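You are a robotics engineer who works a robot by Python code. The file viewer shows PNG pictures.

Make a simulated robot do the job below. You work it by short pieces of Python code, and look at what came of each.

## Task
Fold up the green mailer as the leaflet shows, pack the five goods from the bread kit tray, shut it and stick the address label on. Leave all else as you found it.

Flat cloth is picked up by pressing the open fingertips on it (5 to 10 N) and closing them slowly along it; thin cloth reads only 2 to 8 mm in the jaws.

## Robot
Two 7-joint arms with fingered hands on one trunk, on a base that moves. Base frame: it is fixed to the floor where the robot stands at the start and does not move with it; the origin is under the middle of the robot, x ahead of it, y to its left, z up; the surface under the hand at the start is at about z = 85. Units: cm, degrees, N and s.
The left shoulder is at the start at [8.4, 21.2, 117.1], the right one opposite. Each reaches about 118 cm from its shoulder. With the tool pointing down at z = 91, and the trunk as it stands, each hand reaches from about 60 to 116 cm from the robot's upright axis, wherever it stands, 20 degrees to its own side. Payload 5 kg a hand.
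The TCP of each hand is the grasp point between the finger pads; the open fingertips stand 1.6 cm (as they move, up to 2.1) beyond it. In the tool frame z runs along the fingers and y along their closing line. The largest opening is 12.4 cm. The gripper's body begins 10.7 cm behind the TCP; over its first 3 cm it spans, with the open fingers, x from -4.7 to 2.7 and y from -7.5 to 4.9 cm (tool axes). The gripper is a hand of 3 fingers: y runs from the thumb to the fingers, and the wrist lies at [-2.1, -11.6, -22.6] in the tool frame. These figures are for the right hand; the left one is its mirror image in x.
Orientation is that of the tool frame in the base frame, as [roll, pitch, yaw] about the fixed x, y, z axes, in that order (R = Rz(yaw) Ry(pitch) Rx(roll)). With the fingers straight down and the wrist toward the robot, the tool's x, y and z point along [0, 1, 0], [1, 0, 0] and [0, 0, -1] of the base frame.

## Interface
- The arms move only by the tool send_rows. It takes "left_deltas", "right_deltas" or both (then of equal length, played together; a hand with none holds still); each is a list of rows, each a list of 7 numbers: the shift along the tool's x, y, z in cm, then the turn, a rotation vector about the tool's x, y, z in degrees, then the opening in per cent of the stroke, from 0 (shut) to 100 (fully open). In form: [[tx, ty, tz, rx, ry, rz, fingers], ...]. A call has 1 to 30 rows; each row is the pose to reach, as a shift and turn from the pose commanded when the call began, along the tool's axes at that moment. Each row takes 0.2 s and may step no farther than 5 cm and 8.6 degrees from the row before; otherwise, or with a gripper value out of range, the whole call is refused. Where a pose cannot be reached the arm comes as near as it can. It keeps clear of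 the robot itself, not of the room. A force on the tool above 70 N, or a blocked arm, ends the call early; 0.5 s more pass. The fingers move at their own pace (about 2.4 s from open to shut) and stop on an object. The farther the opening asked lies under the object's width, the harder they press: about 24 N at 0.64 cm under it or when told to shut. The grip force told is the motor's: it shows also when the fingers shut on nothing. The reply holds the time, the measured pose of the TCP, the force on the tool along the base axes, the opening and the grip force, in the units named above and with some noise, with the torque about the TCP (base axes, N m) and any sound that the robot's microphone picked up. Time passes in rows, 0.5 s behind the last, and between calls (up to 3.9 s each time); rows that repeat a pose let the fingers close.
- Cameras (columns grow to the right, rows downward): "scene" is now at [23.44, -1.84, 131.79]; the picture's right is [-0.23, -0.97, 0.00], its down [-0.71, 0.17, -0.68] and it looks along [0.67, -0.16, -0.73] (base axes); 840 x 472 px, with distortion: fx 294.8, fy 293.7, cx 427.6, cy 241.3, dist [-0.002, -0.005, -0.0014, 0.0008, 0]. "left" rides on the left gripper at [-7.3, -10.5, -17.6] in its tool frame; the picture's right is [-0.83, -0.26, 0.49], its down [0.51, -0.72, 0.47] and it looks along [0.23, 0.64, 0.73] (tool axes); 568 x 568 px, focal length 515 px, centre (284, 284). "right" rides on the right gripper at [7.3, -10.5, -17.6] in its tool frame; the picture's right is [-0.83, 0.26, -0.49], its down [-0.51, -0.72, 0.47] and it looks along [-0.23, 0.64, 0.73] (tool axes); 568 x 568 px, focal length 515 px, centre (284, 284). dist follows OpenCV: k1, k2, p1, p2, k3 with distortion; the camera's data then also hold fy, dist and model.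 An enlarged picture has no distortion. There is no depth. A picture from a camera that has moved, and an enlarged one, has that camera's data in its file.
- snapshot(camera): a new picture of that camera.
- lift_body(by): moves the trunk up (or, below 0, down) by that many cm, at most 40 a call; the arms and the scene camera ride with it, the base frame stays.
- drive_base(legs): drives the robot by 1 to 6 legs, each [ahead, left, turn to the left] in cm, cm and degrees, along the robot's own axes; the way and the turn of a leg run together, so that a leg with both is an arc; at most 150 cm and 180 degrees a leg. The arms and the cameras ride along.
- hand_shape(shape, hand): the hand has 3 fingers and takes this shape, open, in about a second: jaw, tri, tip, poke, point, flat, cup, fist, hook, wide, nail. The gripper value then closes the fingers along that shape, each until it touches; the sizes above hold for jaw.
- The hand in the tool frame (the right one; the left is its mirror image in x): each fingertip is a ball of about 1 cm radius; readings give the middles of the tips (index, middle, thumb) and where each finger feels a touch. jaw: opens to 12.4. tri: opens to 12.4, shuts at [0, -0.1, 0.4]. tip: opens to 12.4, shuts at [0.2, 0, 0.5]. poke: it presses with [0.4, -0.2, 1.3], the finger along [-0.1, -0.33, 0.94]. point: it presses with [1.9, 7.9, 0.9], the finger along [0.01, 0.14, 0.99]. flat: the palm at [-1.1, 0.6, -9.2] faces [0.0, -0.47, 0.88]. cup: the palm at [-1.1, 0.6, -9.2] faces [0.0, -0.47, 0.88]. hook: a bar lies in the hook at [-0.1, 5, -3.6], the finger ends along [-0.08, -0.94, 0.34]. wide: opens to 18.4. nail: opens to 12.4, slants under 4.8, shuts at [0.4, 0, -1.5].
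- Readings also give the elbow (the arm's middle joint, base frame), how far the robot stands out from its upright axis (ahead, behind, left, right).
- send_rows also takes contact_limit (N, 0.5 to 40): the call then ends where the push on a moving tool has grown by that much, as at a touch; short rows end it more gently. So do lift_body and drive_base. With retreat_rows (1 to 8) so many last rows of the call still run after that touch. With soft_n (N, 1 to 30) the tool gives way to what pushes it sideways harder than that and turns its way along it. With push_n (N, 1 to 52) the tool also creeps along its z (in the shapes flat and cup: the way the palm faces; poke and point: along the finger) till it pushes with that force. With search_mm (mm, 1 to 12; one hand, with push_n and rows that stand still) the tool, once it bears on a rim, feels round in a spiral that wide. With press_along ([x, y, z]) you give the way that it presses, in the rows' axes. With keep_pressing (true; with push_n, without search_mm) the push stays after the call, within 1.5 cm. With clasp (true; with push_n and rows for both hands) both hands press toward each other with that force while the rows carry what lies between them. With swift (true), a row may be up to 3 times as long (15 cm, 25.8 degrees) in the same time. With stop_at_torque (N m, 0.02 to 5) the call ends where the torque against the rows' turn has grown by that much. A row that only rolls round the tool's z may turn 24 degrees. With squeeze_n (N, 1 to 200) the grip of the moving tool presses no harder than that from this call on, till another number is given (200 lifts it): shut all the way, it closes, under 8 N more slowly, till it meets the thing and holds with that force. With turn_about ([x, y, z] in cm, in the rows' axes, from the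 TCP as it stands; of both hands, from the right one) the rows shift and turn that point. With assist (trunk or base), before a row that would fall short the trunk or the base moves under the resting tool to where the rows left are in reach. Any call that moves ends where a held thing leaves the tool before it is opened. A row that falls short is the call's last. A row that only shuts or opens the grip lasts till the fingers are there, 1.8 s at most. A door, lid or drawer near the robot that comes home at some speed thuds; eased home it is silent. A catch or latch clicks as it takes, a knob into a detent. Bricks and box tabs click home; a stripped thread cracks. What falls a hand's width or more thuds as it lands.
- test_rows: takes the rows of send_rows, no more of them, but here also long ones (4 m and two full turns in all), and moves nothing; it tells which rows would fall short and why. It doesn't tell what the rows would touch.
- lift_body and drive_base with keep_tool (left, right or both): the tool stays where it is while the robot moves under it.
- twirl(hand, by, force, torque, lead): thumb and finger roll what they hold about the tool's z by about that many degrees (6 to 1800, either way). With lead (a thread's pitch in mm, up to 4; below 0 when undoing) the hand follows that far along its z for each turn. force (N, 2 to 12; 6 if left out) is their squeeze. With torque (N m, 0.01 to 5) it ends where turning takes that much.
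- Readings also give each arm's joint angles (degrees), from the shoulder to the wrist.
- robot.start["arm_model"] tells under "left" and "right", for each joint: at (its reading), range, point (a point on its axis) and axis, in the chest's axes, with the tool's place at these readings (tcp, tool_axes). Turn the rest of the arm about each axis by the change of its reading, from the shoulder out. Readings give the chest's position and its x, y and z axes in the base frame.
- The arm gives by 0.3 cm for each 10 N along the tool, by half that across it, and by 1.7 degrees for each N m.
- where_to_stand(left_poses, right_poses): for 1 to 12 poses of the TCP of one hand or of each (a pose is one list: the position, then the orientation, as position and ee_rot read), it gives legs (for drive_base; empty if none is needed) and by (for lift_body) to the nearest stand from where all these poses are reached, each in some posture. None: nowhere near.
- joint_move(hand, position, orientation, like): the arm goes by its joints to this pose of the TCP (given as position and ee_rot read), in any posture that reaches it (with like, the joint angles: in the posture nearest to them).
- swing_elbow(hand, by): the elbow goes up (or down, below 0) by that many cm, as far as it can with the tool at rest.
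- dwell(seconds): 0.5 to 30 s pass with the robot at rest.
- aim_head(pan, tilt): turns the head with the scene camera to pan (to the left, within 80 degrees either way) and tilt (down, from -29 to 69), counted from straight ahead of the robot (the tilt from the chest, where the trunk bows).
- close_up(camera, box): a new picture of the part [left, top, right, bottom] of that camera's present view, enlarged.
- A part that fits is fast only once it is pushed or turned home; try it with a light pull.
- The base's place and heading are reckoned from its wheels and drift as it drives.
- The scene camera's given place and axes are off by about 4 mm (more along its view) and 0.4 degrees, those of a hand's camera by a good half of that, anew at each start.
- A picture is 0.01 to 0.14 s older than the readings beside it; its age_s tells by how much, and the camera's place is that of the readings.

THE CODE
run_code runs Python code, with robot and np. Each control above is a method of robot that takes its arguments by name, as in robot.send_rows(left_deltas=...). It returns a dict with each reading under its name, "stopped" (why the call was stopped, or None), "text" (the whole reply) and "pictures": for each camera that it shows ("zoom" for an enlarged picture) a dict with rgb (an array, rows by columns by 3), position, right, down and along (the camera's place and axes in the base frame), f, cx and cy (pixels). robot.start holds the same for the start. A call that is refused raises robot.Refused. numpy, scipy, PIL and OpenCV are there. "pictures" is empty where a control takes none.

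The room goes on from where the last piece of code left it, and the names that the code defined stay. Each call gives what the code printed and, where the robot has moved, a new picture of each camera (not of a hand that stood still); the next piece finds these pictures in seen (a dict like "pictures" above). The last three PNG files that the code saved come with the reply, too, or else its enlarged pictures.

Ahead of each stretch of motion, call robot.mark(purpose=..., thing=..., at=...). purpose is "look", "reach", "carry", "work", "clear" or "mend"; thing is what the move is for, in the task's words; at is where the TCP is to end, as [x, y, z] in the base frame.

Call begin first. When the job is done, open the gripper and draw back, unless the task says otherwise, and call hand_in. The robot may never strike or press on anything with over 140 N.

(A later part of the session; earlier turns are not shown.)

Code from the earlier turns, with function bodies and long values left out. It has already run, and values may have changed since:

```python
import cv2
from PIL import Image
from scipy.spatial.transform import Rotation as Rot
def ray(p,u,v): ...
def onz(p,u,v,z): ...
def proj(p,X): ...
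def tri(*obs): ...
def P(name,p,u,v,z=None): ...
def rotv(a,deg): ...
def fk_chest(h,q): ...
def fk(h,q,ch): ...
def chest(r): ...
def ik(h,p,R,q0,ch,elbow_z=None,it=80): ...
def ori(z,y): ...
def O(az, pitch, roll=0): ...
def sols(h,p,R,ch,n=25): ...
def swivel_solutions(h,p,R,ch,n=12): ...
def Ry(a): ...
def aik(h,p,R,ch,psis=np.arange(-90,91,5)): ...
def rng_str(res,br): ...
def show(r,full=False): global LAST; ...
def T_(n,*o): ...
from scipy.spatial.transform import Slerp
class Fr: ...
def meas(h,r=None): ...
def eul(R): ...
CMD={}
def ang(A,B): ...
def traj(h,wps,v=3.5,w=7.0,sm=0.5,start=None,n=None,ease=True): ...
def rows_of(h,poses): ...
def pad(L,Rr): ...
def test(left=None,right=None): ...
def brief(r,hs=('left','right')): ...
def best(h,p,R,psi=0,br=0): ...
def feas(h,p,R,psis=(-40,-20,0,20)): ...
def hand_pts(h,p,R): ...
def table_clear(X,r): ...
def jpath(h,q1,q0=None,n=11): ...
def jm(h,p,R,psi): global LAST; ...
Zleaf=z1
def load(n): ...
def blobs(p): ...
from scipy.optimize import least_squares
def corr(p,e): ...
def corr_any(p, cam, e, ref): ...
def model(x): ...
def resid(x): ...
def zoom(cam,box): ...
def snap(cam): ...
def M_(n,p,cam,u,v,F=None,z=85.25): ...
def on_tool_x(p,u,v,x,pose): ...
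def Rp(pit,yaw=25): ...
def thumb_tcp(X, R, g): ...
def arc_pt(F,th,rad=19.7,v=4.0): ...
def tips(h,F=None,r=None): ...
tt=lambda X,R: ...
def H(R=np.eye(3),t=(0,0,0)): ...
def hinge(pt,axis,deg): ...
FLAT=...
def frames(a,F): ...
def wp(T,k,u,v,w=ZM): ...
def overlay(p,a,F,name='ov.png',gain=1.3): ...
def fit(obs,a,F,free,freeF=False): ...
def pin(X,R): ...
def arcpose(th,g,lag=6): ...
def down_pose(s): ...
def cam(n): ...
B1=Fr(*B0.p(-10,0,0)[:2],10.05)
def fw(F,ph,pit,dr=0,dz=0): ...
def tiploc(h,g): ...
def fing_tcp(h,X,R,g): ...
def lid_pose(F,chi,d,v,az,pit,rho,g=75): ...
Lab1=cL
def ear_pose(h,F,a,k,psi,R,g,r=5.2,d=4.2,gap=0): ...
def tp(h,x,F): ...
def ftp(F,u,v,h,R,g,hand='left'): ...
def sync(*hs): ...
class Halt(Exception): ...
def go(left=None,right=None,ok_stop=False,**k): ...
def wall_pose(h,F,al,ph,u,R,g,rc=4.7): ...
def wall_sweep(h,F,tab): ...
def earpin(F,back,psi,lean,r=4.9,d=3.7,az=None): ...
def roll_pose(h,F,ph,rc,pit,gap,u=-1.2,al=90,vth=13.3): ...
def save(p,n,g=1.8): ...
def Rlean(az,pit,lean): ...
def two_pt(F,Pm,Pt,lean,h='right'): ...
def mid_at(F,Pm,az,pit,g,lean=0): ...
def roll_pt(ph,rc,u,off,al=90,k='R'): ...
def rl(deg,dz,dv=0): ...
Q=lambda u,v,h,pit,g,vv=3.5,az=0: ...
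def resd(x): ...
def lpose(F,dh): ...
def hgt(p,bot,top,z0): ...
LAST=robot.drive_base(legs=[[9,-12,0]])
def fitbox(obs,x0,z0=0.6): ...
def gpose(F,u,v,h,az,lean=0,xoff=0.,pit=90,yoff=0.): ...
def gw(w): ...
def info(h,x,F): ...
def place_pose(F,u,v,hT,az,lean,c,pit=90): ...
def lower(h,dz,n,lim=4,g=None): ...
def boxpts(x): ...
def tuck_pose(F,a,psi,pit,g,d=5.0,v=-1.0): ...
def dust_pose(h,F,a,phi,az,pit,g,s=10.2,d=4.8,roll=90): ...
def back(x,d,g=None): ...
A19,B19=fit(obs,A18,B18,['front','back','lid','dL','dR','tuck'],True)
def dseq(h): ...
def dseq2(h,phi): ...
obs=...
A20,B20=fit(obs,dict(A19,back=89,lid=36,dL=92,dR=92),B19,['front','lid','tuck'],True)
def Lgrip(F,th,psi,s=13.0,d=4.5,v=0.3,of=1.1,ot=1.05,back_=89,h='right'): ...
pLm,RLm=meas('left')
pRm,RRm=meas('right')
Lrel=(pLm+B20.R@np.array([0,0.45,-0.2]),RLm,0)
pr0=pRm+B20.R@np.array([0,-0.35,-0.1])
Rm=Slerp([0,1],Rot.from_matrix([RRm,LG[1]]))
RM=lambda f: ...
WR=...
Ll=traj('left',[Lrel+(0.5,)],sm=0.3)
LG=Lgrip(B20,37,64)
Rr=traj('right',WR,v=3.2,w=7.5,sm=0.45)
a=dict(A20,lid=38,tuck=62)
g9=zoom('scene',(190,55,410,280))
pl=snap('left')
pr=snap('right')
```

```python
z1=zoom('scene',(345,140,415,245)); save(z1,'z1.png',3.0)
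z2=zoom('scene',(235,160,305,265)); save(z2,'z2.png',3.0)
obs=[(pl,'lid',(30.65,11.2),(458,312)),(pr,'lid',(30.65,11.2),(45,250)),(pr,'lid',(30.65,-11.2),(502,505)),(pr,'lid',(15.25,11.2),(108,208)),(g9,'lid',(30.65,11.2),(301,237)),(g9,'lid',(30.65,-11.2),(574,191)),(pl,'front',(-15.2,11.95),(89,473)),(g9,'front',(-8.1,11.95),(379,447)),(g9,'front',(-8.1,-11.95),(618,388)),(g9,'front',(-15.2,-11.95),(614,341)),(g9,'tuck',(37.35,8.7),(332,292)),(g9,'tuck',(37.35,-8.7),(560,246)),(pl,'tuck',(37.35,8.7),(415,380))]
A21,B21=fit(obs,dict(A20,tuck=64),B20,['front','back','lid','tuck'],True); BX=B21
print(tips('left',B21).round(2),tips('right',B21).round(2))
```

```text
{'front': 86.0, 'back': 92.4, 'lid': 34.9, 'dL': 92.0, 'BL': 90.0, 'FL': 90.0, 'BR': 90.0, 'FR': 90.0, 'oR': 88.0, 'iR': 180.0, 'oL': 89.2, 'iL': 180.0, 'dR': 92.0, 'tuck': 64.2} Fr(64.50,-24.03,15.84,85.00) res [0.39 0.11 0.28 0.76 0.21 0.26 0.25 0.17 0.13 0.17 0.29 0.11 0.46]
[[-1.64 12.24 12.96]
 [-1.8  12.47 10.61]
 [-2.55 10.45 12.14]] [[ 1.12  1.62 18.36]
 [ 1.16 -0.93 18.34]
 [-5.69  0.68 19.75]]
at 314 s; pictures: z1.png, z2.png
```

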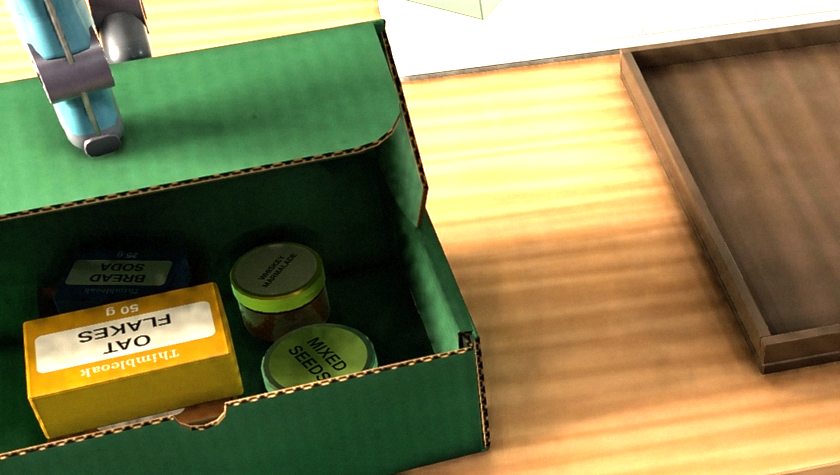

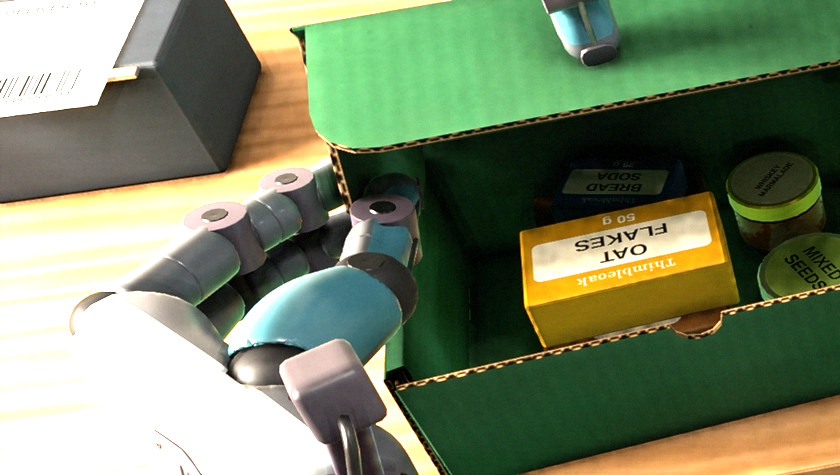

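```python
obs2=[(z1,'dR',(27.6,-17.55),(427,187)),(z1,'dR',(22,-17.55),(420,224)),(z1,'lid',(30.65,-11.2),(381,21)),(z1,'front',(-15.2,-11.95),(474,346)),(z1,'front',(-8.1,-11.95),(482,450)),(z2,'lid',(30.65,11.2),(293,30)),(z2,'front',(-15.2,11.95),(399,386)),(z1,'oR',(-8,-19.55),(477,338))]
a_,b_=fit(obs2,dict(A21,back=90,lid=37),B21,['dR','lid','front','oR'],True)
T=frames(a_,b_); print([b_.inv(wp(T,'dR',*uv)).round(2) for uv in FLAT['dR']])
pL,RL=CMD['left']
Rs=B21.r(O(-96,73)); ps_=B21.p(9.55,7.3,4.6)-Rs@tiploc('left',0)[0]     # index tip behind the back wall
Rm=Slerp([0,1],Rot.from_matrix([RL,Rs])); RM=lambda f:Rm(f).as_matrix()
WL=[(pL+B21.R@[-0.3,0,0],RL,22),(pL+B21.R@[-4.4,0.3,0],RL,24,2.4),(B21.p(-7,18,13.5),RM(0.18),20),(B21.p(3,20,14),RM(0.5),10),(B21.p(12,15,12),RM(0.85),0),(ps_+B21.R@[1.6,1.0,3.5],Rs,0),(ps_+B21.R@[0.7,0,0],Rs,0,2.0)]
Ll=traj('left',WL,v=3.3,w=7.5,sm=0.45)
for x in Ll: print(info('left',x,B21))
test(Ll,None)
print('printer',[B21.inv(np.array(q)).round(1) for q in ((75.7,15.5,93),(77.6,3.9,93))])
```

```text
{'front': 88.2, 'back': 90.0, 'lid': 37.2, 'dL': 92.0, 'BL': 90.0, 'FL': 90.0, 'BR': 90.0, 'FR': 90.0, 'oR': 89.0, 'iR': 180.0, 'oL': 89.2, 'iL': 180.0, 'dR': 86.9, 'tuck': 64.2} Fr(64.25,-24.19,15.68,85.00) res [0.   0.08 0.13 0.11 0.08 0.03 0.04 0.15]
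[array([  7.95, -11.2 ,   7.48]), array([  6.43, -11.29,   6.83]), array([  4.28, -11.38,   6.7 ]), array([ -1.03, -11.54,   8.82]), array([ -4.42, -11.54,  13.28]), array([ -0.76, -11.2 ,  18.95])]
[[-1.5, 12.5, 12.9], [-1.7, 12.6, 10.5], [-2.6, 10.5, 12.1]] g0 wrist[-28.  10.  12.] cam[-22.   8.  21.]
[[-1.4, 12.8, 12.9], [-1.6, 12.9, 10.5], [-2.8, 10.1, 12.1]] g7 wrist[-28.  10.  12.] cam[-22.   8.  21.]
[[-1.4, 13.3, 12.9], [-1.5, 13.4, 10.5], [-3.2, 9.6, 12.1]] g16 wrist[-28.  10.  12.] cam[-22.   9.  21.]
[[-2.2, 13.7, 12.9], [-2.3, 13.8, 10.5], [-4.2, 9.4, 12.1]] g21 wrist[-29.  10.  12.] cam[-23.   9.  21.]
[[-4.3, 14.0, 12.9], [-4.4, 14.1, 10.5], [-6.4, 9.5, 12.1]] g23 wrist[-31.  10.  12.] cam[-25.   9.  21.]
[[-5.2, 14.9, 13.3], [-5.3, 15.1, 10.9], [-7.6, 10.6, 12.2]] g23 wrist[-32.  13.  12.] cam[-27.  11.  21.]
[[-5.2, 16.2, 13.8], [-5.2, 16.6, 11.5], [-7.9, 12.3, 12.3]] g22 wrist[-32.  17.  11.] cam[-27.  13.  20.]
[[-5.2, 17.6, 14.4], [-5.1, 18.2, 12.1], [-8.1, 14.2, 12.5]] g21 wrist[-32.  21.  11.] cam[-28.  16.  20.]
[[-5.1, 18.7, 14.9], [-4.8, 19.4, 12.6], [-8.1, 15.9, 12.6]] g20 wrist[-31.  25.  11.] cam[-28.  19.  19.]
[[-3.9, 18.9, 15.1], [-3.5, 19.9, 13.0], [-7.0, 16.7, 12.6]] g18 wrist[-29.  28.  11.] cam[-26.  22.  19.]
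[[-2.5, 18.9, 15.2], [-1.9, 19.9, 13.2], [-5.5, 17.3, 12.6]] g17 wrist[-26.  31.  11.] cam[-25.  23.  19.]
[[-1.1, 18.9, 15.3], [-0.3, 20.0, 13.4], [-4.0, 17.9, 12.5]] g15 wrist[-24.  33.  11.] cam[-23.  25.  18.]
[[0.3, 18.9, 15.4], [1.3, 20.1, 13.6], [-2.4, 18.4, 12.6]] g14 wrist[-20.  36.  12.] cam[-21.  27.  18.]
[[1.6, 18.9, 15.4], [2.8, 20.2, 13.8], [-0.9, 19.0, 12.6]] g12 wrist[-17.  38.  13.] cam[-19.  29.  18.]
[[2.9, 19.0, 15.4], [4.3, 20.2, 13.9], [0.7, 19.5, 12.6]] g11 wrist[-14.  40.  14.] cam[-16.  31.  19.]
[[4.1, 18.7, 15.3], [5.6, 20.0, 13.9], [2.2, 19.7, 12.6]] g9 wrist[-10.  41.  15.] cam[-14.  32.  19.]
[[5.2, 17.9, 14.9], [6.9, 19.1, 13.7], [3.7, 19.2, 12.4]] g8 wrist[-7. 42. 16.] cam[-12.  32.  19.]
[[6.2, 17.1, 14.5], [8.1, 18.2, 13.4], [5.0, 18.7, 12.1]] g6 wrist[-4. 42. 17.] cam[-9. 33. 19.]
[[7.3, 16.3, 14.0], [9.2, 17.4, 13.2], [6.4, 18.2, 11.9]] g5 wrist[-0. 41. 19.] cam[-7. 33. 20.]
[[8.3, 15.6, 13.6], [10.4, 16.5, 12.9], [7.8, 17.6, 11.7]] g4 wrist[ 3. 41. 20.] cam[-4. 33. 20.]
[[9.3, 14.9, 13.1], [11.5, 15.7, 12.6], [9.1, 17.0, 11.5]] g2 wrist[ 6. 40. 22.] cam[-2. 33. 21.]
[[10.5, 14.3, 12.7], [12.7, 14.9, 12.2], [10.5, 16.3, 11.3]] g1 wrist[ 9. 38. 23.] cam[ 1. 32. 22.]
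[[11.3, 13.4, 12.0], [13.6, 13.8, 11.7], [11.6, 15.4, 10.9]] g0 wrist[12. 37. 25.] cam[ 3. 31. 22.]
[[11.3, 11.8, 10.8], [13.7, 12.0, 10.6], [11.9, 13.8, 9.9]] g0 wrist[14. 34. 25.] cam[ 4. 30. 22.]
[[11.2, 10.0, 9.4], [13.6, 10.0, 9.4], [12.0, 12.1, 8.8]] g0 wrist[15. 30. 26.] cam[ 5. 28. 22.]
[[11.1, 8.5, 8.0], [13.5, 8.3, 8.0], [12.1, 10.5, 7.5]] g0 wrist[16. 27. 26.] cam[ 6. 26. 22.]
[[10.7, 7.8, 6.2], [13.0, 7.5, 6.2], [11.7, 9.8, 5.7]] g0 wrist[16. 26. 25.] cam[ 6. 25. 20.]
[[10.3, 7.4, 4.8], [12.7, 7.1, 4.8], [11.3, 9.4, 4.3]] g0 wrist[15. 26. 23.] cam[ 6. 24. 19.]
[[10.3, 7.3, 4.6], [12.6, 7.0, 4.6], [11.3, 9.3, 4.1]] g0 wrist[15. 26. 23.] cam[ 6. 24. 18.]
TEST 29 rows: every row is in reach
left fingertips at the last pose, as now bent (base frame): [[72.3, -14.0, 89.5], [74.7, -13.7, 89.6], [72.7, -12.0, 89.0]]
printer [array([21.6, 35. ,  8. ]), array([20.2, 23.3,  8. ])]
at 314 s; pictures: scene
```

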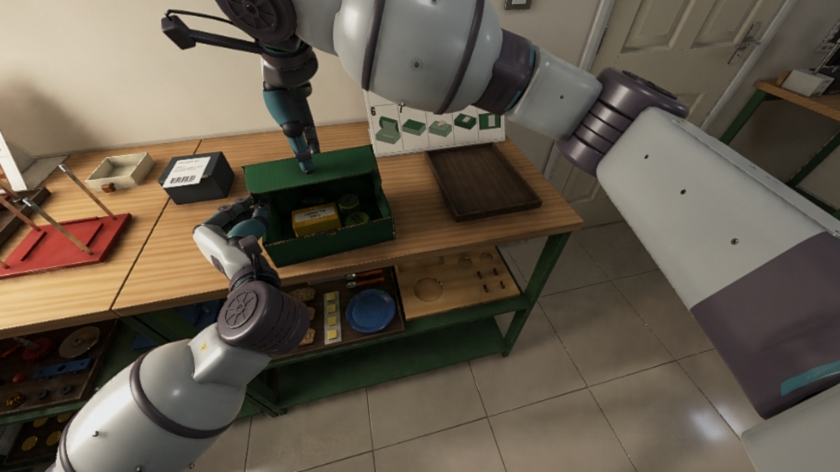

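```python
sc=snap('scene')
X,e=tri((pl,234,34),(sc,63,165)); print('leg top',B21.inv(X).round(1),np.round(e,2))
WL=[(pL+B21.R@[-0.3,0,0],RL,22),(pL+B21.R@[-4.4,0.3,0],RL,24,2.4),(B21.p(-7,18,14),B21.r(O(-33,20,-75)),20),(B21.p(3,20,14.5),B21.r(O(-58,50,-38)),10),(B21.p(12,15,12),B21.r(O(-88,69,-7)),0),(ps_+B21.R@[1.6,1.0,3.5],Rs,0),(ps_+B21.R@[0.7,0,0],Rs,0,2.0)]
Ll=traj('left',WL,v=3.3,w=7.5,sm=0.45)
for x in Ll[5::2]: print(info('left',x,B21))
if test(Ll,None):
    robot.mark(purpose='reach',thing='green mailer: steady its back wall',at=[float(x) for x in Ll[-1][0]])
    r=go(Ll,None,ok_stop=True,squeeze_n=200)
    print(tips('left',B21).round(2),tips('right',B21).round(2))
    g9=zoom('scene',(190,55,410,280)); overlay(g9,A21,B21,'ovs.png',2.2); pl=snap('left'); overlay(pl,A21,B21,'ovl.png',2.0); pr=snap('right'); overlay(pr,A21,B21,'ovr.png',2.2)
```

```text
leg top [18.6 47.  15.6] [0.12 0.12]
[[-5.2, 14.8, 13.2], [-5.4, 15.0, 10.9], [-7.5, 10.4, 12.2]] g23 wrist[-32.  12.  13.] cam[-26.  10.  21.]
[[-5.2, 17.8, 14.6], [-5.5, 18.5, 12.3], [-8.0, 14.3, 13.0]] g21 wrist[-32.  19.  15.] cam[-26.  14.  23.]
[[-3.8, 19.1, 15.3], [-4.0, 20.2, 13.2], [-7.0, 16.6, 13.2]] g18 wrist[-30.  24.  17.] cam[-25.  17.  24.]
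[[-1.5, 18.9, 15.5], [-1.5, 20.4, 13.6], [-4.8, 17.6, 13.2]] g16 wrist[-27.  28.  19.] cam[-23.  20.  24.]
[[0.7, 18.8, 15.5], [1.1, 20.5, 14.0], [-2.5, 18.6, 13.2]] g13 wrist[-22.  32.  21.] cam[-20.  22.  24.]
[[2.8, 18.7, 15.4], [3.6, 20.6, 14.2], [-0.1, 19.5, 13.3]] g11 wrist[-17.  35.  23.] cam[-17.  24.  25.]
[[4.7, 18.3, 15.1], [5.9, 20.2, 14.2], [2.4, 19.9, 13.2]] g9 wrist[-12.  37.  25.] cam[-14.  26.  25.]
[[6.4, 16.9, 14.3], [8.0, 18.6, 13.7], [4.8, 19.0, 12.7]] g6 wrist[-6. 38. 26.] cam[-10.  28.  25.]
[[8.0, 15.7, 13.5], [10.0, 17.0, 13.1], [7.2, 18.1, 12.2]] g4 wrist[ 0. 37. 27.] cam[-6. 29. 25.]
[[9.8, 14.6, 12.7], [12.0, 15.4, 12.4], [9.7, 17.0, 11.7]] g2 wrist[ 7. 36. 28.] cam[-1. 30. 25.]
[[11.2, 13.0, 11.5], [13.6, 13.3, 11.3], [11.8, 15.2, 10.8]] g0 wrist[12. 33. 28.] cam[ 3. 29. 25.]
[[11.1, 8.5, 7.9], [13.4, 8.3, 7.9], [12.1, 10.6, 7.4]] g0 wrist[16. 27. 26.] cam[ 6. 25. 22.]
[[10.3, 7.4, 4.8], [12.7, 7.1, 4.8], [11.3, 9.4, 4.3]] g0 wrist[15. 26. 23.] cam[ 6. 24. 19.]
TEST 31 rows: every row is in reach
left fingertips at the last pose, as now bent (base frame): [[72.3, -14.0, 89.5], [74.7, -13.7, 89.6], [72.7, -12.0, 89.0]]
  * left joints allow a turn about the tool's z of: [100.0, -140.0]
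 left: box [11.17  8.17  4.72] F [ 0.21  0.36 -0.2 ] T [-0.01 -0.02  0.03] w 0.01 gf 24.7 err 0.17 0.2
    q [100.7, 39.1, -63.8, 66.4, 120.7, -74.2, -71.9] elbow [28.45, 11.45, 105.56]
    left_fingertips [[-0.81, 0.6, 0.46], [1.44, 0.32, 0.24], [0.08, -0.32, 0.23]]
 right: box [-2.09  0.62 19.45] F [ 0.23 -0.27  1.7 ] T [-0.02  0.04 -0.02] w 4.9 gf 0.0 err 0.13 0.3
[[10.29  7.55  4.45]
 [12.57  7.64  4.59]
 [11.28  8.4   4.41]] [[ 1.11  1.59 18.34]
 [ 1.16 -0.96 18.31]
 [-5.83  0.57 19.65]]
at 323 s; pictures: scene, left, ovs.png, ovl.png, ovr.png
```

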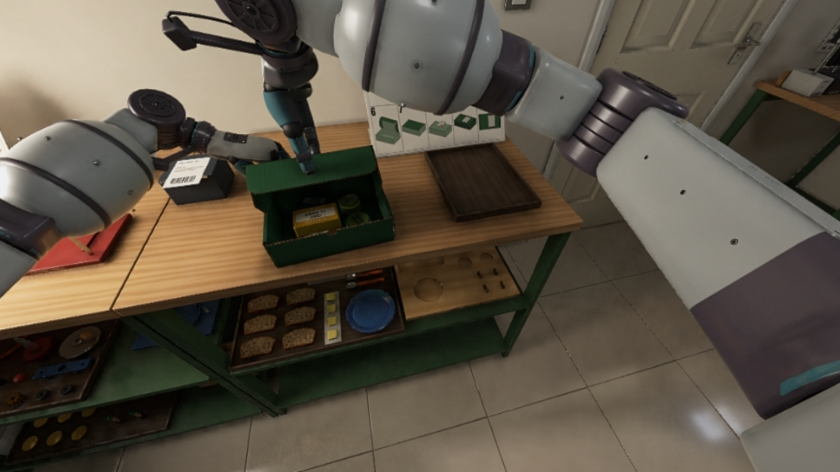

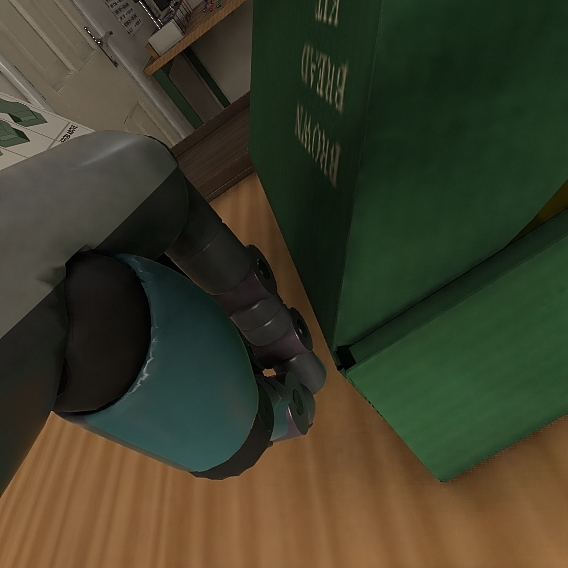

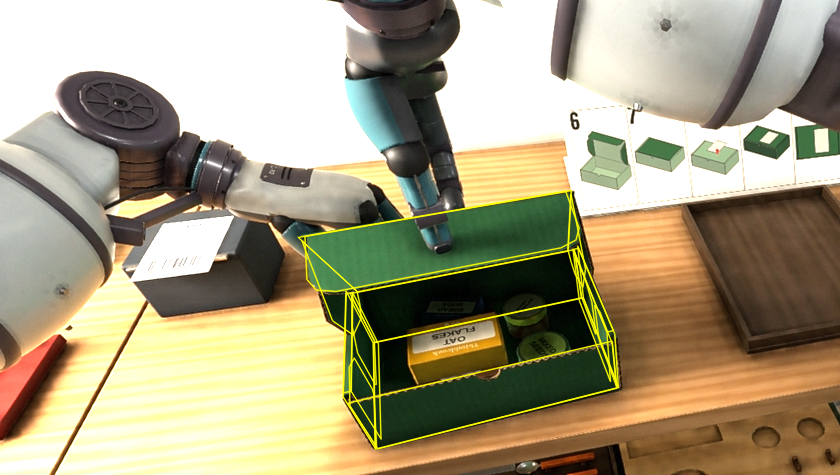

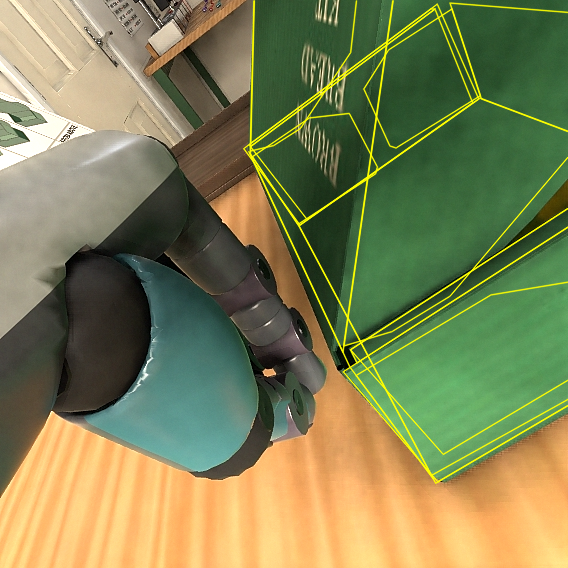

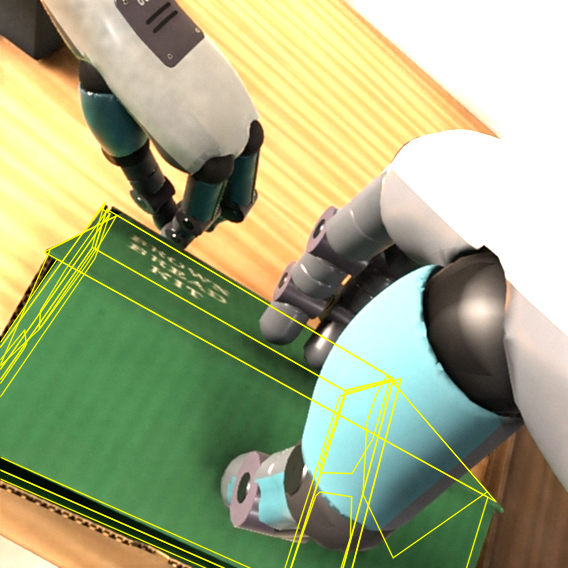

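```python
B22=Fr(64.36,-24.1,15.8); BX=B22
pL,RL=CMD['left']
Ll=traj('left',[(pL+B22.R@[-1.15,0,0],RL,0,0.5)],sm=0.3)
W=[Lgrip(B22,th,psi,back_=90) for th,psi in ((40,70),(46,80),(53,92),(60,104))]
Rr=traj('right',W,v=1.3,w=6,sm=0.4)
for x in Rr: print(info('right',x,B22))
if test(Ll,Rr):
    robot.mark(purpose='work',thing='green mailer: shut the lid, tuck flap inside',at=[float(x) for x in Rr[-1][0]])
    r=go(Ll,Rr,ok_stop=True,squeeze_n=200)
    print(tips('left',B22).round(2),tips('right',B22).round(2))
    a=dict(A21,back=90,lid=60,tuck=100)
    g9=zoom('scene',(230,130,410,280)); overlay(g9,a,B22,'ovs.png',2.4); pl=snap('left'); overlay(pl,a,B22,'ovl.png',2.0); pr=snap('right'); overlay(pr,a,B22,'ovr.png',2.4)
```

```text
[[1.5, 1.4, 18.3], [1.5, -1.0, 18.3], [-5.5, 0.6, 19.6]] g40 wrist[-10.  -2.  44.] cam[-9.  8. 38.]
[[0.9, 1.2, 18.0], [0.9, -1.2, 18.0], [-6.1, 0.4, 18.8]] g39 wrist[-12.  -2.  42.] cam[-11.   8.  37.]
[[0.3, 1.1, 17.7], [0.3, -1.3, 17.7], [-6.7, 0.3, 17.8]] g39 wrist[-15.  -2.  41.] cam[-14.   8.  36.]
[[-0.2, 1.1, 17.3], [-0.2, -1.3, 17.3], [-7.0, 0.3, 16.7]] g38 wrist[-18.  -2.  39.] cam[-16.   8.  34.]
[[-0.7, 1.1, 16.9], [-0.7, -1.3, 16.9], [-7.3, 0.3, 15.7]] g37 wrist[-20.  -2.  36.] cam[-18.   8.  32.]
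[[-1.1, 1.1, 16.5], [-1.1, -1.3, 16.5], [-7.5, 0.3, 14.7]] g36 wrist[-22.  -2.  34.] cam[-20.   8.  30.]
[[-1.5, 1.1, 16.1], [-1.5, -1.3, 16.1], [-7.6, 0.3, 13.7]] g35 wrist[-24.  -2.  32.] cam[-21.   8.  27.]
[[-1.9, 1.1, 15.6], [-1.9, -1.3, 15.6], [-7.6, 0.3, 12.7]] g34 wrist[-26.  -2.  29.] cam[-23.   8.  25.]
[[-2.3, 1.1, 15.2], [-2.3, -1.3, 15.2], [-7.6, 0.3, 11.7]] g33 wrist[-27.  -2.  26.] cam[-24.   8.  22.]
[[-2.6, 1.1, 14.8], [-2.6, -1.3, 14.8], [-7.5, 0.3, 11.0]] g33 wrist[-28.  -2.  24.] cam[-24.   8.  20.]
[[-2.6, 1.1, 14.7], [-2.6, -1.3, 14.7], [-7.5, 0.3, 10.9]] g32 wrist[-29.  -2.  23.] cam[-25.   8.  20.]
TEST 11 rows: every row is in reach
left fingertips at the last pose, as now bent (base frame): [[71.0, -14.2, 89.5], [73.4, -13.5, 89.6], [71.8, -13.0, 89.5]]
right fingertips at the last pose, as now bent (base frame): [[61.9, -23.5, 100.1], [62.6, -25.9, 100.1], [56.9, -25.8, 95.7]]
  * left joints allow a turn about the tool's z of: [110.0, -230.0]
  * right joints allow a turn about the tool's z of: [30.0, -100.0]
 left: box [10.23  8.33  4.82] F [ 4.08  0.82 -0.8 ] T [-0.04  0.11  0.04] w 0.01 gf 23.7 err 0.12 0.2
    q [100.2, 40.5, -63.4, 69.3, 120.5, -73.4, -70.5] elbow [27.45, 12.58, 104.39]
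    left_fingertips [[-0.81, 0.6, 0.46], [1.44, 0.32, 0.24], [0.08, -0.32, 0.23]]
    left_touch [[-1.98, 2.03, -2.21], None, None]
 right: box [-5.39  0.39 13.41] F [-4.41  0.21  2.8 ] T [0.01 0.18 0.  ] w 4.08 gf 0.1 err 0.3 0.3
    q [107.3, 29.3, -88.6, 128.8, 0.6, -93.1, 87.5] elbow [47.86, -76.64, 106.78]
    right_fingertips [[0.81, 2.98, 0.47], [-1.66, 3.05, 0.45], [-0.03, -3.14, 0.43]]
    right_touch [None, None, [-0.07, -2.7, 1.09]]
[[ 9.36  7.7   4.56]
 [11.63  7.81  4.69]
 [10.34  8.56  4.51]] [[-2.78  1.2  14.93]
 [-2.73 -1.27 14.98]
 [-7.55  0.37 11.1 ]]
at 325 s; pictures: scene, right, left, ovs.png, ovl.png, ovr.png
```

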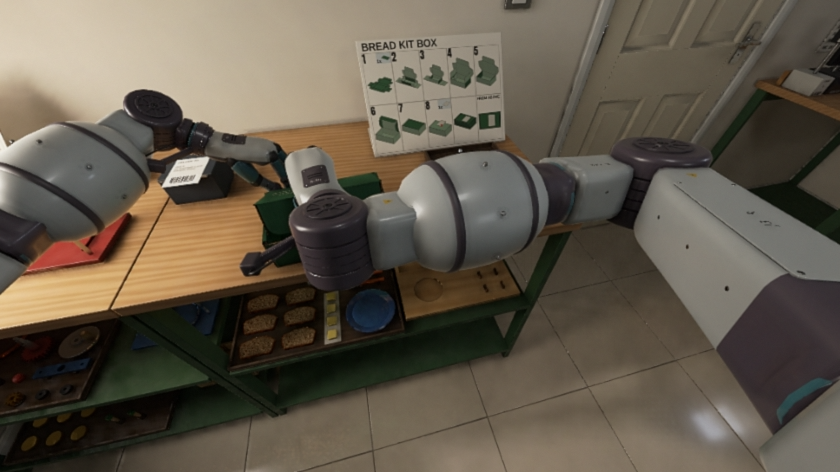

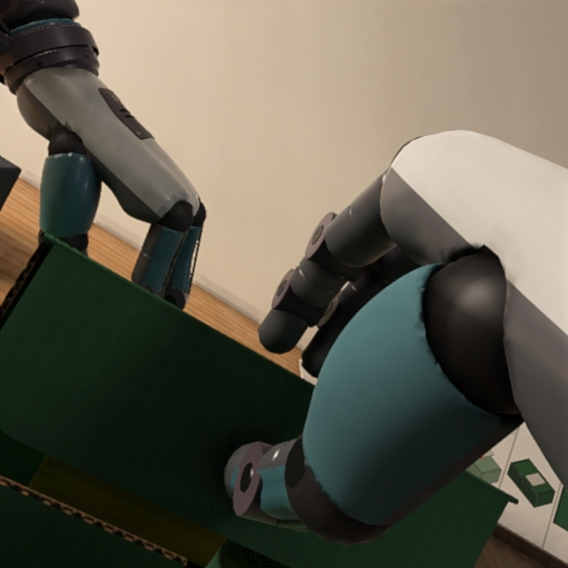

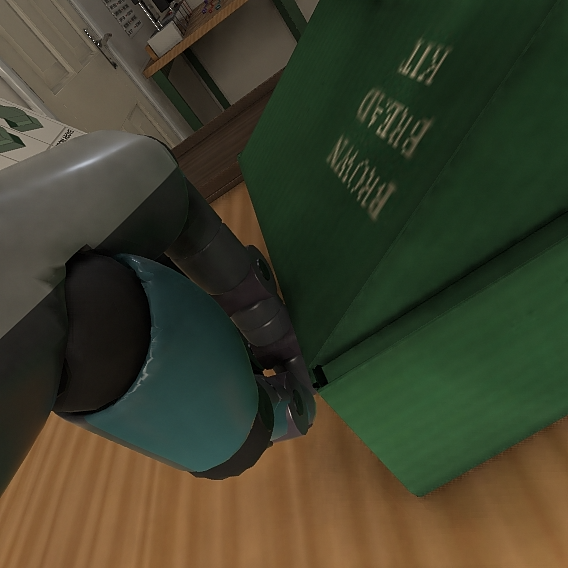

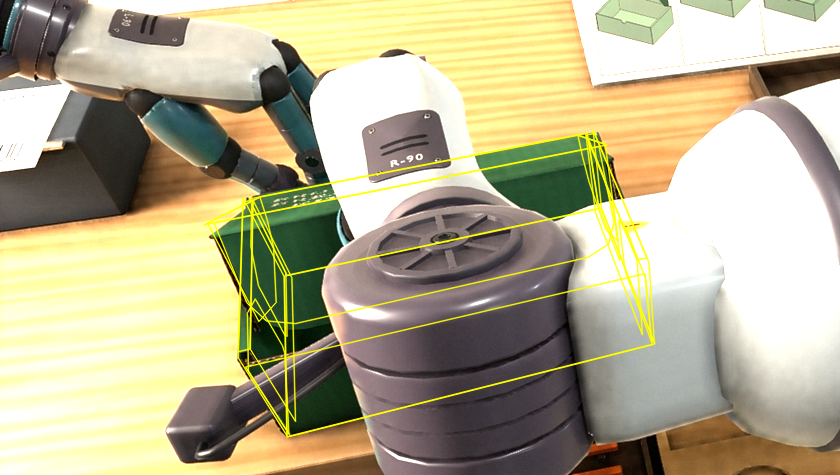

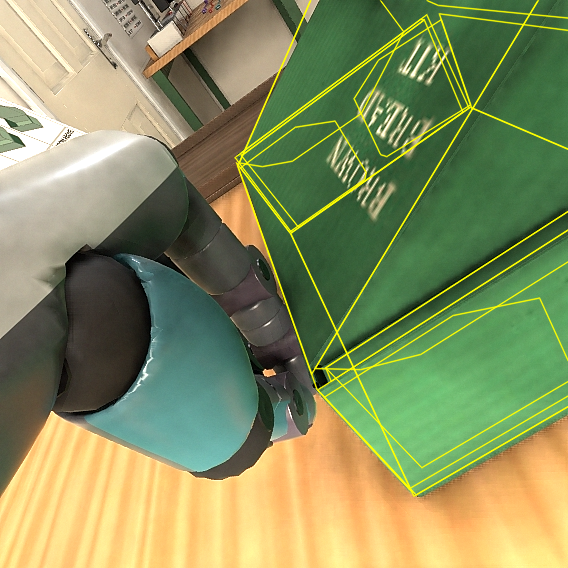

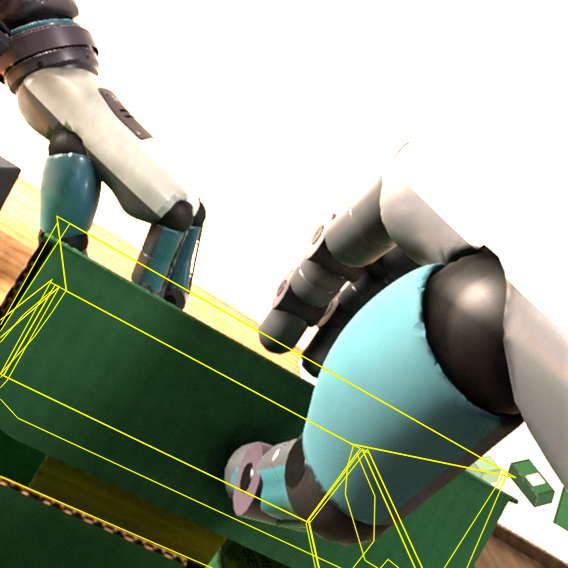

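```python
def rest(x):
    a=dict(A21,back=x[0],lid=x[1],tuck=x[2],front=x[3]); F=Fr(*x[4:]); T=frames(a,F); r=[]
    for p,k,uv,px in [(pr,'lid',(30.65,11.2),(45,235)),(pr,'lid',(30.65,-11.2),(518,503)),(g9,'lid',(30.65,11.2),(211,236)),(g9,'lid',(30.65,-11.2),(613,158)),(pl,'oL',(8,12.15),(419,495)),(pl,'oL',(8,19.55),(321,389)),(g9,'front',(-8.1,11.95),(291,436)),(g9,'front',(-15.2,11.95),(247,367)),(pl,'back',(15.25,-11.95),(239,159))]:
        r+=list(np.cross(wp(T,k,*uv)-p['position'],ray(p,*px)))
    for k,A_,B_,pxs in (('tuck',(37.35,8),(37.35,-8),((20,442),(226,538))),('front',(-15.2,10),(-15.2,-10),((0,479),(185,563)))):
        P1,P2=wp(T,k,*A_),wp(T,k,*B_)
        for px in pxs:
            n=np.cross(P2-P1,ray(pr,*px)); n/=np.linalg.norm(n); r.append((P1-pr['position'])@n)
    Pt=meas('right')[0]+meas('right')[1]@np.array(LAST['right_touch'][2]); r.append((Pt-wp(T,'tuck',33,0))@T['tuck'][:3,2]+0.125)
    return np.array(r)
s=least_squares(rest,[90,63,98,87,B22.o[0],B22.o[1],B22.yaw]); print(s.x.round(2),np.abs(s.fun).max().round(2))
A23=dict(A21,back=s.x[0],lid=s.x[1],tuck=s.x[2],front=s.x[3]); B23=Fr(*s.x[4:]); BX=B23; T=frames(A23,B23)
print('tuck tip',B23.inv(wp(T,'tuck',37.35,0)).round(2),'crease',B23.inv(wp(T,'lid',30.65,0)).round(2),'front top',B23.inv(wp(T,'front',-15.2,0)).round(2)); print(tips('right',B23).round(2))
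```

```text
[ 90.81  61.92 102.56  85.64  64.27 -24.24  15.52] 0.17
tuck tip [-7.39  0.    7.86] crease [-5.69  0.   14.34] front top [-8.64  0.    7.21]
[[-2.66  1.3  14.93]
 [-2.6  -1.17 14.98]
 [-7.43  0.44 11.1 ]]
at 325 s; pictures: none, as the robot has not moved
```

```python
def two_uh(F,pf,pt,v=0.35,h='right'):
    du,dh=pf[0]-pt[0],pf[1]-pt[1]; D=np.hypot(du,dh); g=float(np.clip((D-2.15)/0.1224,0,100)); pit=np.degrees(np.arctan2(du,dh))-np.degrees(0.16/D)
    R=F.r(O(0,pit)); return (F.p(pt[0],v,pt[1])-R@tiploc(h,g)[2],R,g)
W=[two_uh(B23,(-3.45,13.2),(-7.65,9.9)),two_uh(B23,(-4.05,11.9),(-8.3,9.5)),two_uh(B23,(-4.55,10.4),(-9.7,9.0)),two_uh(B23,(-4.85,9.0),(-10.5,8.6)),two_uh(B23,(-4.95,8.15),(-10.6,8.2))]
Rr=traj('right',W,v=0.9,w=5.5,sm=0.4)
for x in Rr: print(info('right',x,B23))
if test(None,Rr):
    robot.mark(purpose='work',thing='green mailer: press the lid shut',at=[float(x) for x in Rr[-1][0]])
    r=go(None,Rr,contact_limit=22)
    print(tips('left',B23).round(2),tips('right',B23).round(2))
    a=dict(A23,back=90,lid=90,tuck=86)
    g9=zoom('scene',(230,130,410,280)); overlay(g9,a,B23,'ovs.png',2.4); pl=snap('left'); overlay(pl,a,B23,'ovl.png',2.0); pr=snap('right'); overlay(pr,a,B23,'ovr.png',2.4)
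```

```text
[[-2.6, 1.2, 14.6], [-2.6, -1.2, 14.6], [-7.4, 0.4, 10.9]] g32 wrist[-28.  -2.  23.] cam[-25.   8.  20.]
[[-3.0, 1.2, 13.9], [-3.0, -1.2, 13.9], [-7.5, 0.4, 10.4]] g29 wrist[-29.  -2.  22.] cam[-25.   8.  19.]
[[-3.6, 1.2, 13.0], [-3.5, -1.2, 12.9], [-7.8, 0.4, 9.8]] g25 wrist[-29.  -2.  22.] cam[-25.   8.  19.]
[[-3.9, 1.2, 12.2], [-3.9, -1.2, 12.2], [-8.2, 0.4, 9.6]] g23 wrist[-28.  -2.  24.] cam[-25.   8.  20.]
[[-4.2, 1.2, 11.5], [-4.2, -1.2, 11.5], [-8.7, 0.4, 9.3]] g23 wrist[-27.  -2.  25.] cam[-24.   8.  22.]
[[-4.4, 1.2, 11.0], [-4.3, -1.2, 11.0], [-9.2, 0.4, 9.2]] g24 wrist[-26.  -2.  27.] cam[-23.   8.  23.]
[[-4.5, 1.2, 10.4], [-4.5, -1.2, 10.4], [-9.7, 0.4, 9.0]] g26 wrist[-25.  -2.  28.] cam[-22.   8.  24.]
[[-4.7, 1.2, 9.7], [-4.7, -1.2, 9.7], [-10.1, 0.4, 8.8]] g27 wrist[-23.  -2.  29.] cam[-21.   8.  25.]
[[-4.8, 1.2, 9.0], [-4.8, -1.2, 9.0], [-10.4, 0.4, 8.6]] g28 wrist[-22.  -2.  30.] cam[-20.   8.  26.]
[[-4.9, 1.2, 8.3], [-4.9, -1.2, 8.3], [-10.6, 0.3, 8.3]] g28 wrist[-20.  -2.  31.] cam[-19.   8.  26.]
[[-4.9, 1.2, 8.2], [-4.9, -1.2, 8.1], [-10.6, 0.3, 8.2]] g28 wrist[-20.  -2.  31.] cam[-19.   8.  26.]
TEST 11 rows: every row is in reach
right fingertips at the last pose, as now bent (base frame): [[59.5, -24.3, 93.3], [60.1, -26.6, 93.3], [53.7, -26.7, 93.2]]
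  * right joints allow a turn about the tool's z of: [90.0, -240.0]
 left: box [10.26  8.47  4.77] F [ 0.14 -0.25  0.2 ] T [0.01 0.02 0.05] w 0.01 gf 24.0 err 0.09 0.1
 right: box [-7.77  0.43  8.78] F [-0.99  0.17  3.7 ] T [ 0.05 -0.1  -0.02] w 3.44 gf 0.1 err 0.24 0.4
    q [107.6, 26.8, -77.0, 118.2, 44.0, -94.6, 77.6] elbow [48.66, -74.95, 107.61]
    right_fingertips [[0.8, 2.66, 0.5], [-1.57, 2.79, 0.54], [0.02, -2.87, 0.44]]
    right_touch [[1.23, 2.73, 1.59], None, None]
[[ 9.38  7.84  4.5 ]
 [11.65  7.95  4.64]
 [10.36  8.7   4.46]] [[ -5.1    1.23   8.34]
 [ -4.97  -1.14   8.3 ]
 [-10.63   0.45   8.28]]
at 328 s; pictures: scene, right, ovs.png, ovl.png, ovr.png
```

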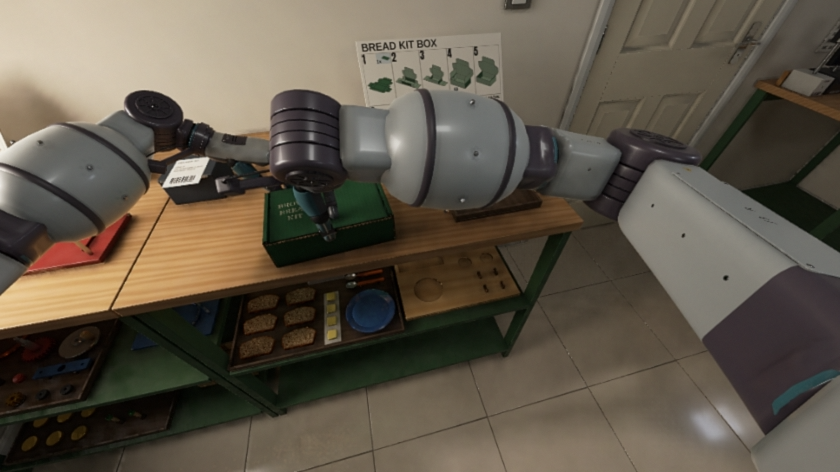

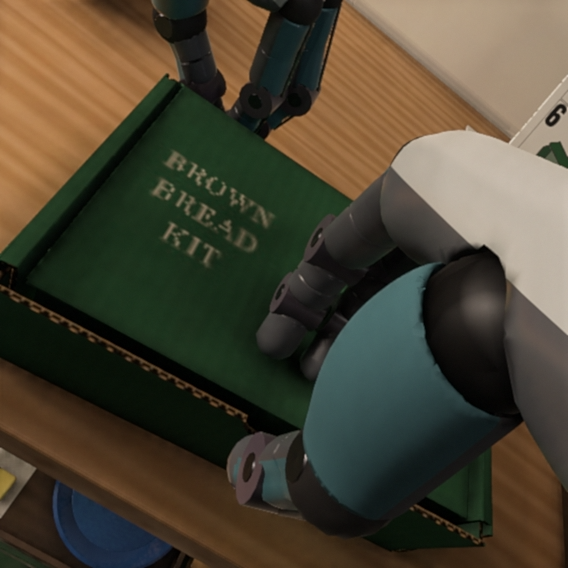

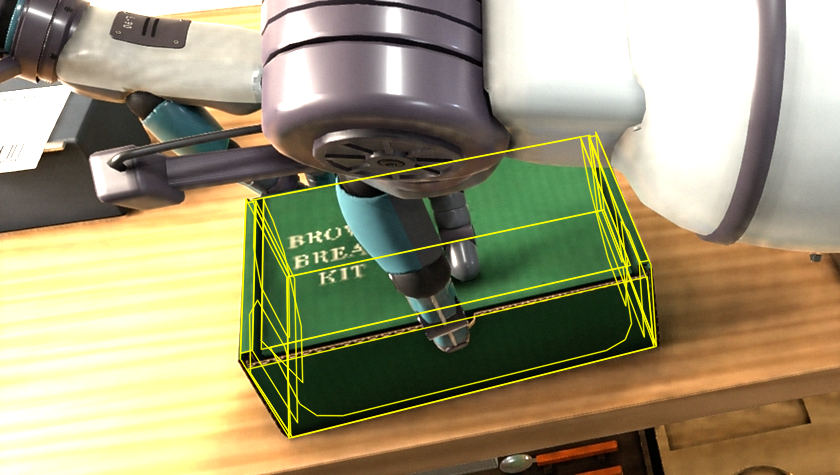

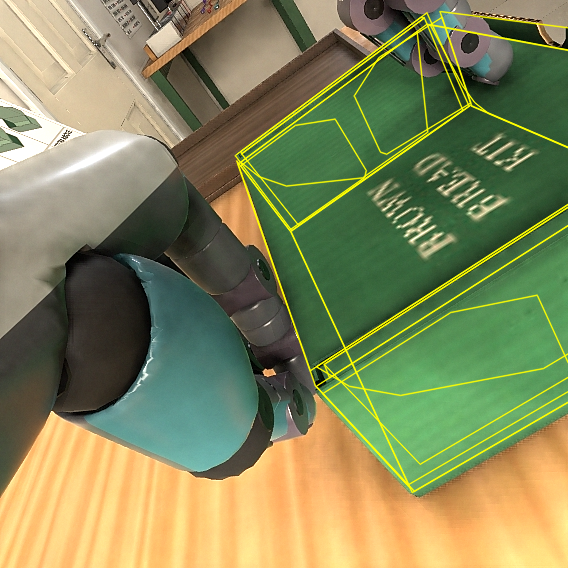

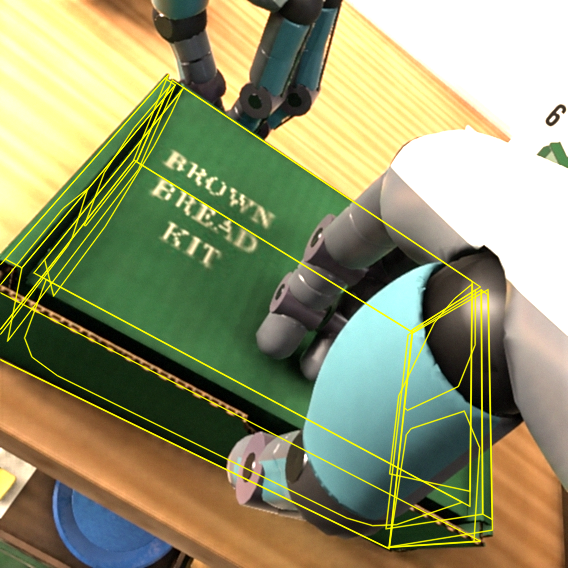

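```python
save(Zleaf,'z1.png',1.4); save(Lab1,'z2.png',1.5)
q7=zoom('scene',(150,145,240,210)); save(q7,'z3.png',1.3)
```

```text
at 328 s; pictures: z1.png, z2.png, z3.png
```

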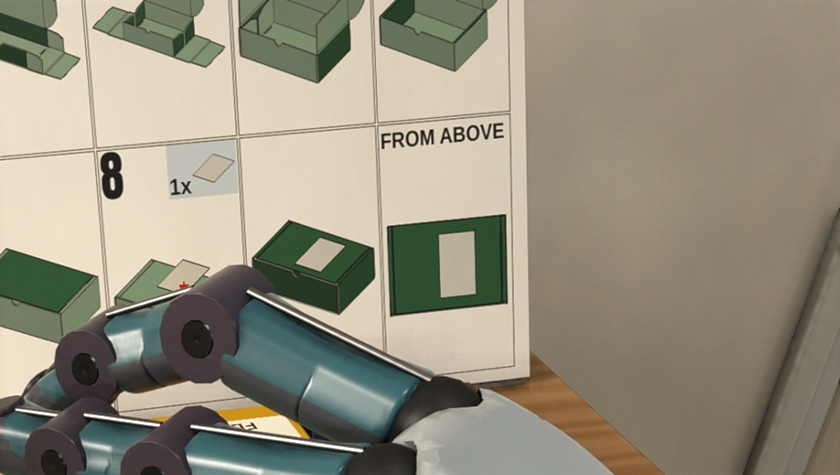

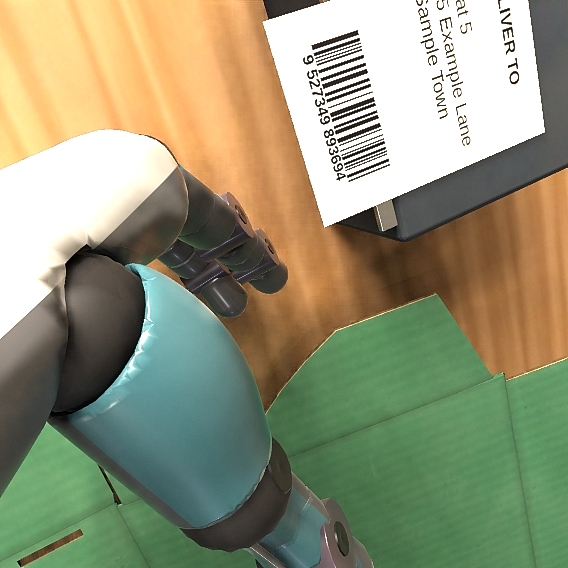

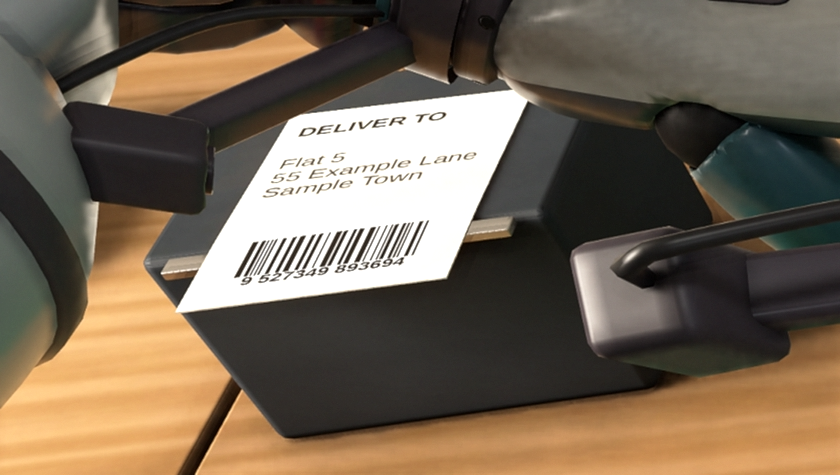

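```python
for nm,a,b in (('FL',(176,313),(263,22)),('FR',(447,278),(324,227)),('BR',(530,90),(545,133)),('barR_front_top',(513,226),(384,231))):
    X,e=tri((q7,)+a,(Lab1,)+b); print(nm,B1.inv(X).round(2),np.round(e,2))
Hm=cv2.getPerspectiveTransform(np.float32([(388,226),(505,215),(507,303),(391,315)]),np.float32([(8.22,12.28),(8.22,-12.28),(-8.22,-12.28),(-8.22,12.28)]))
L=cv2.perspectiveTransform(np.float32([[(439,234),(474,231),(476,295),(441,298)]]),Hm)[0]; print(L.round(2),L.mean(0).round(2))
im=Image.fromarray(Zleaf['rgb']).crop((375,200,520,330)).resize((870,780),Image.BICUBIC); im.save('z1.png')
```

```text
FL [22.61 31.18  7.43] [0.18 0.18]
FR [22.5  23.54  7.56] [0.21 0.21]
BR [33.59 23.59  7.86] [0.28 0.28]
barR_front_top [25.05 22.3   7.55] [0.15 0.15]
[[ 5.87  1.73]
 [ 5.81 -5.64]
 [-6.12 -5.72]
 [-6.02  1.7 ]] [-0.12 -1.98]
at 328 s; pictures: z1.png
```

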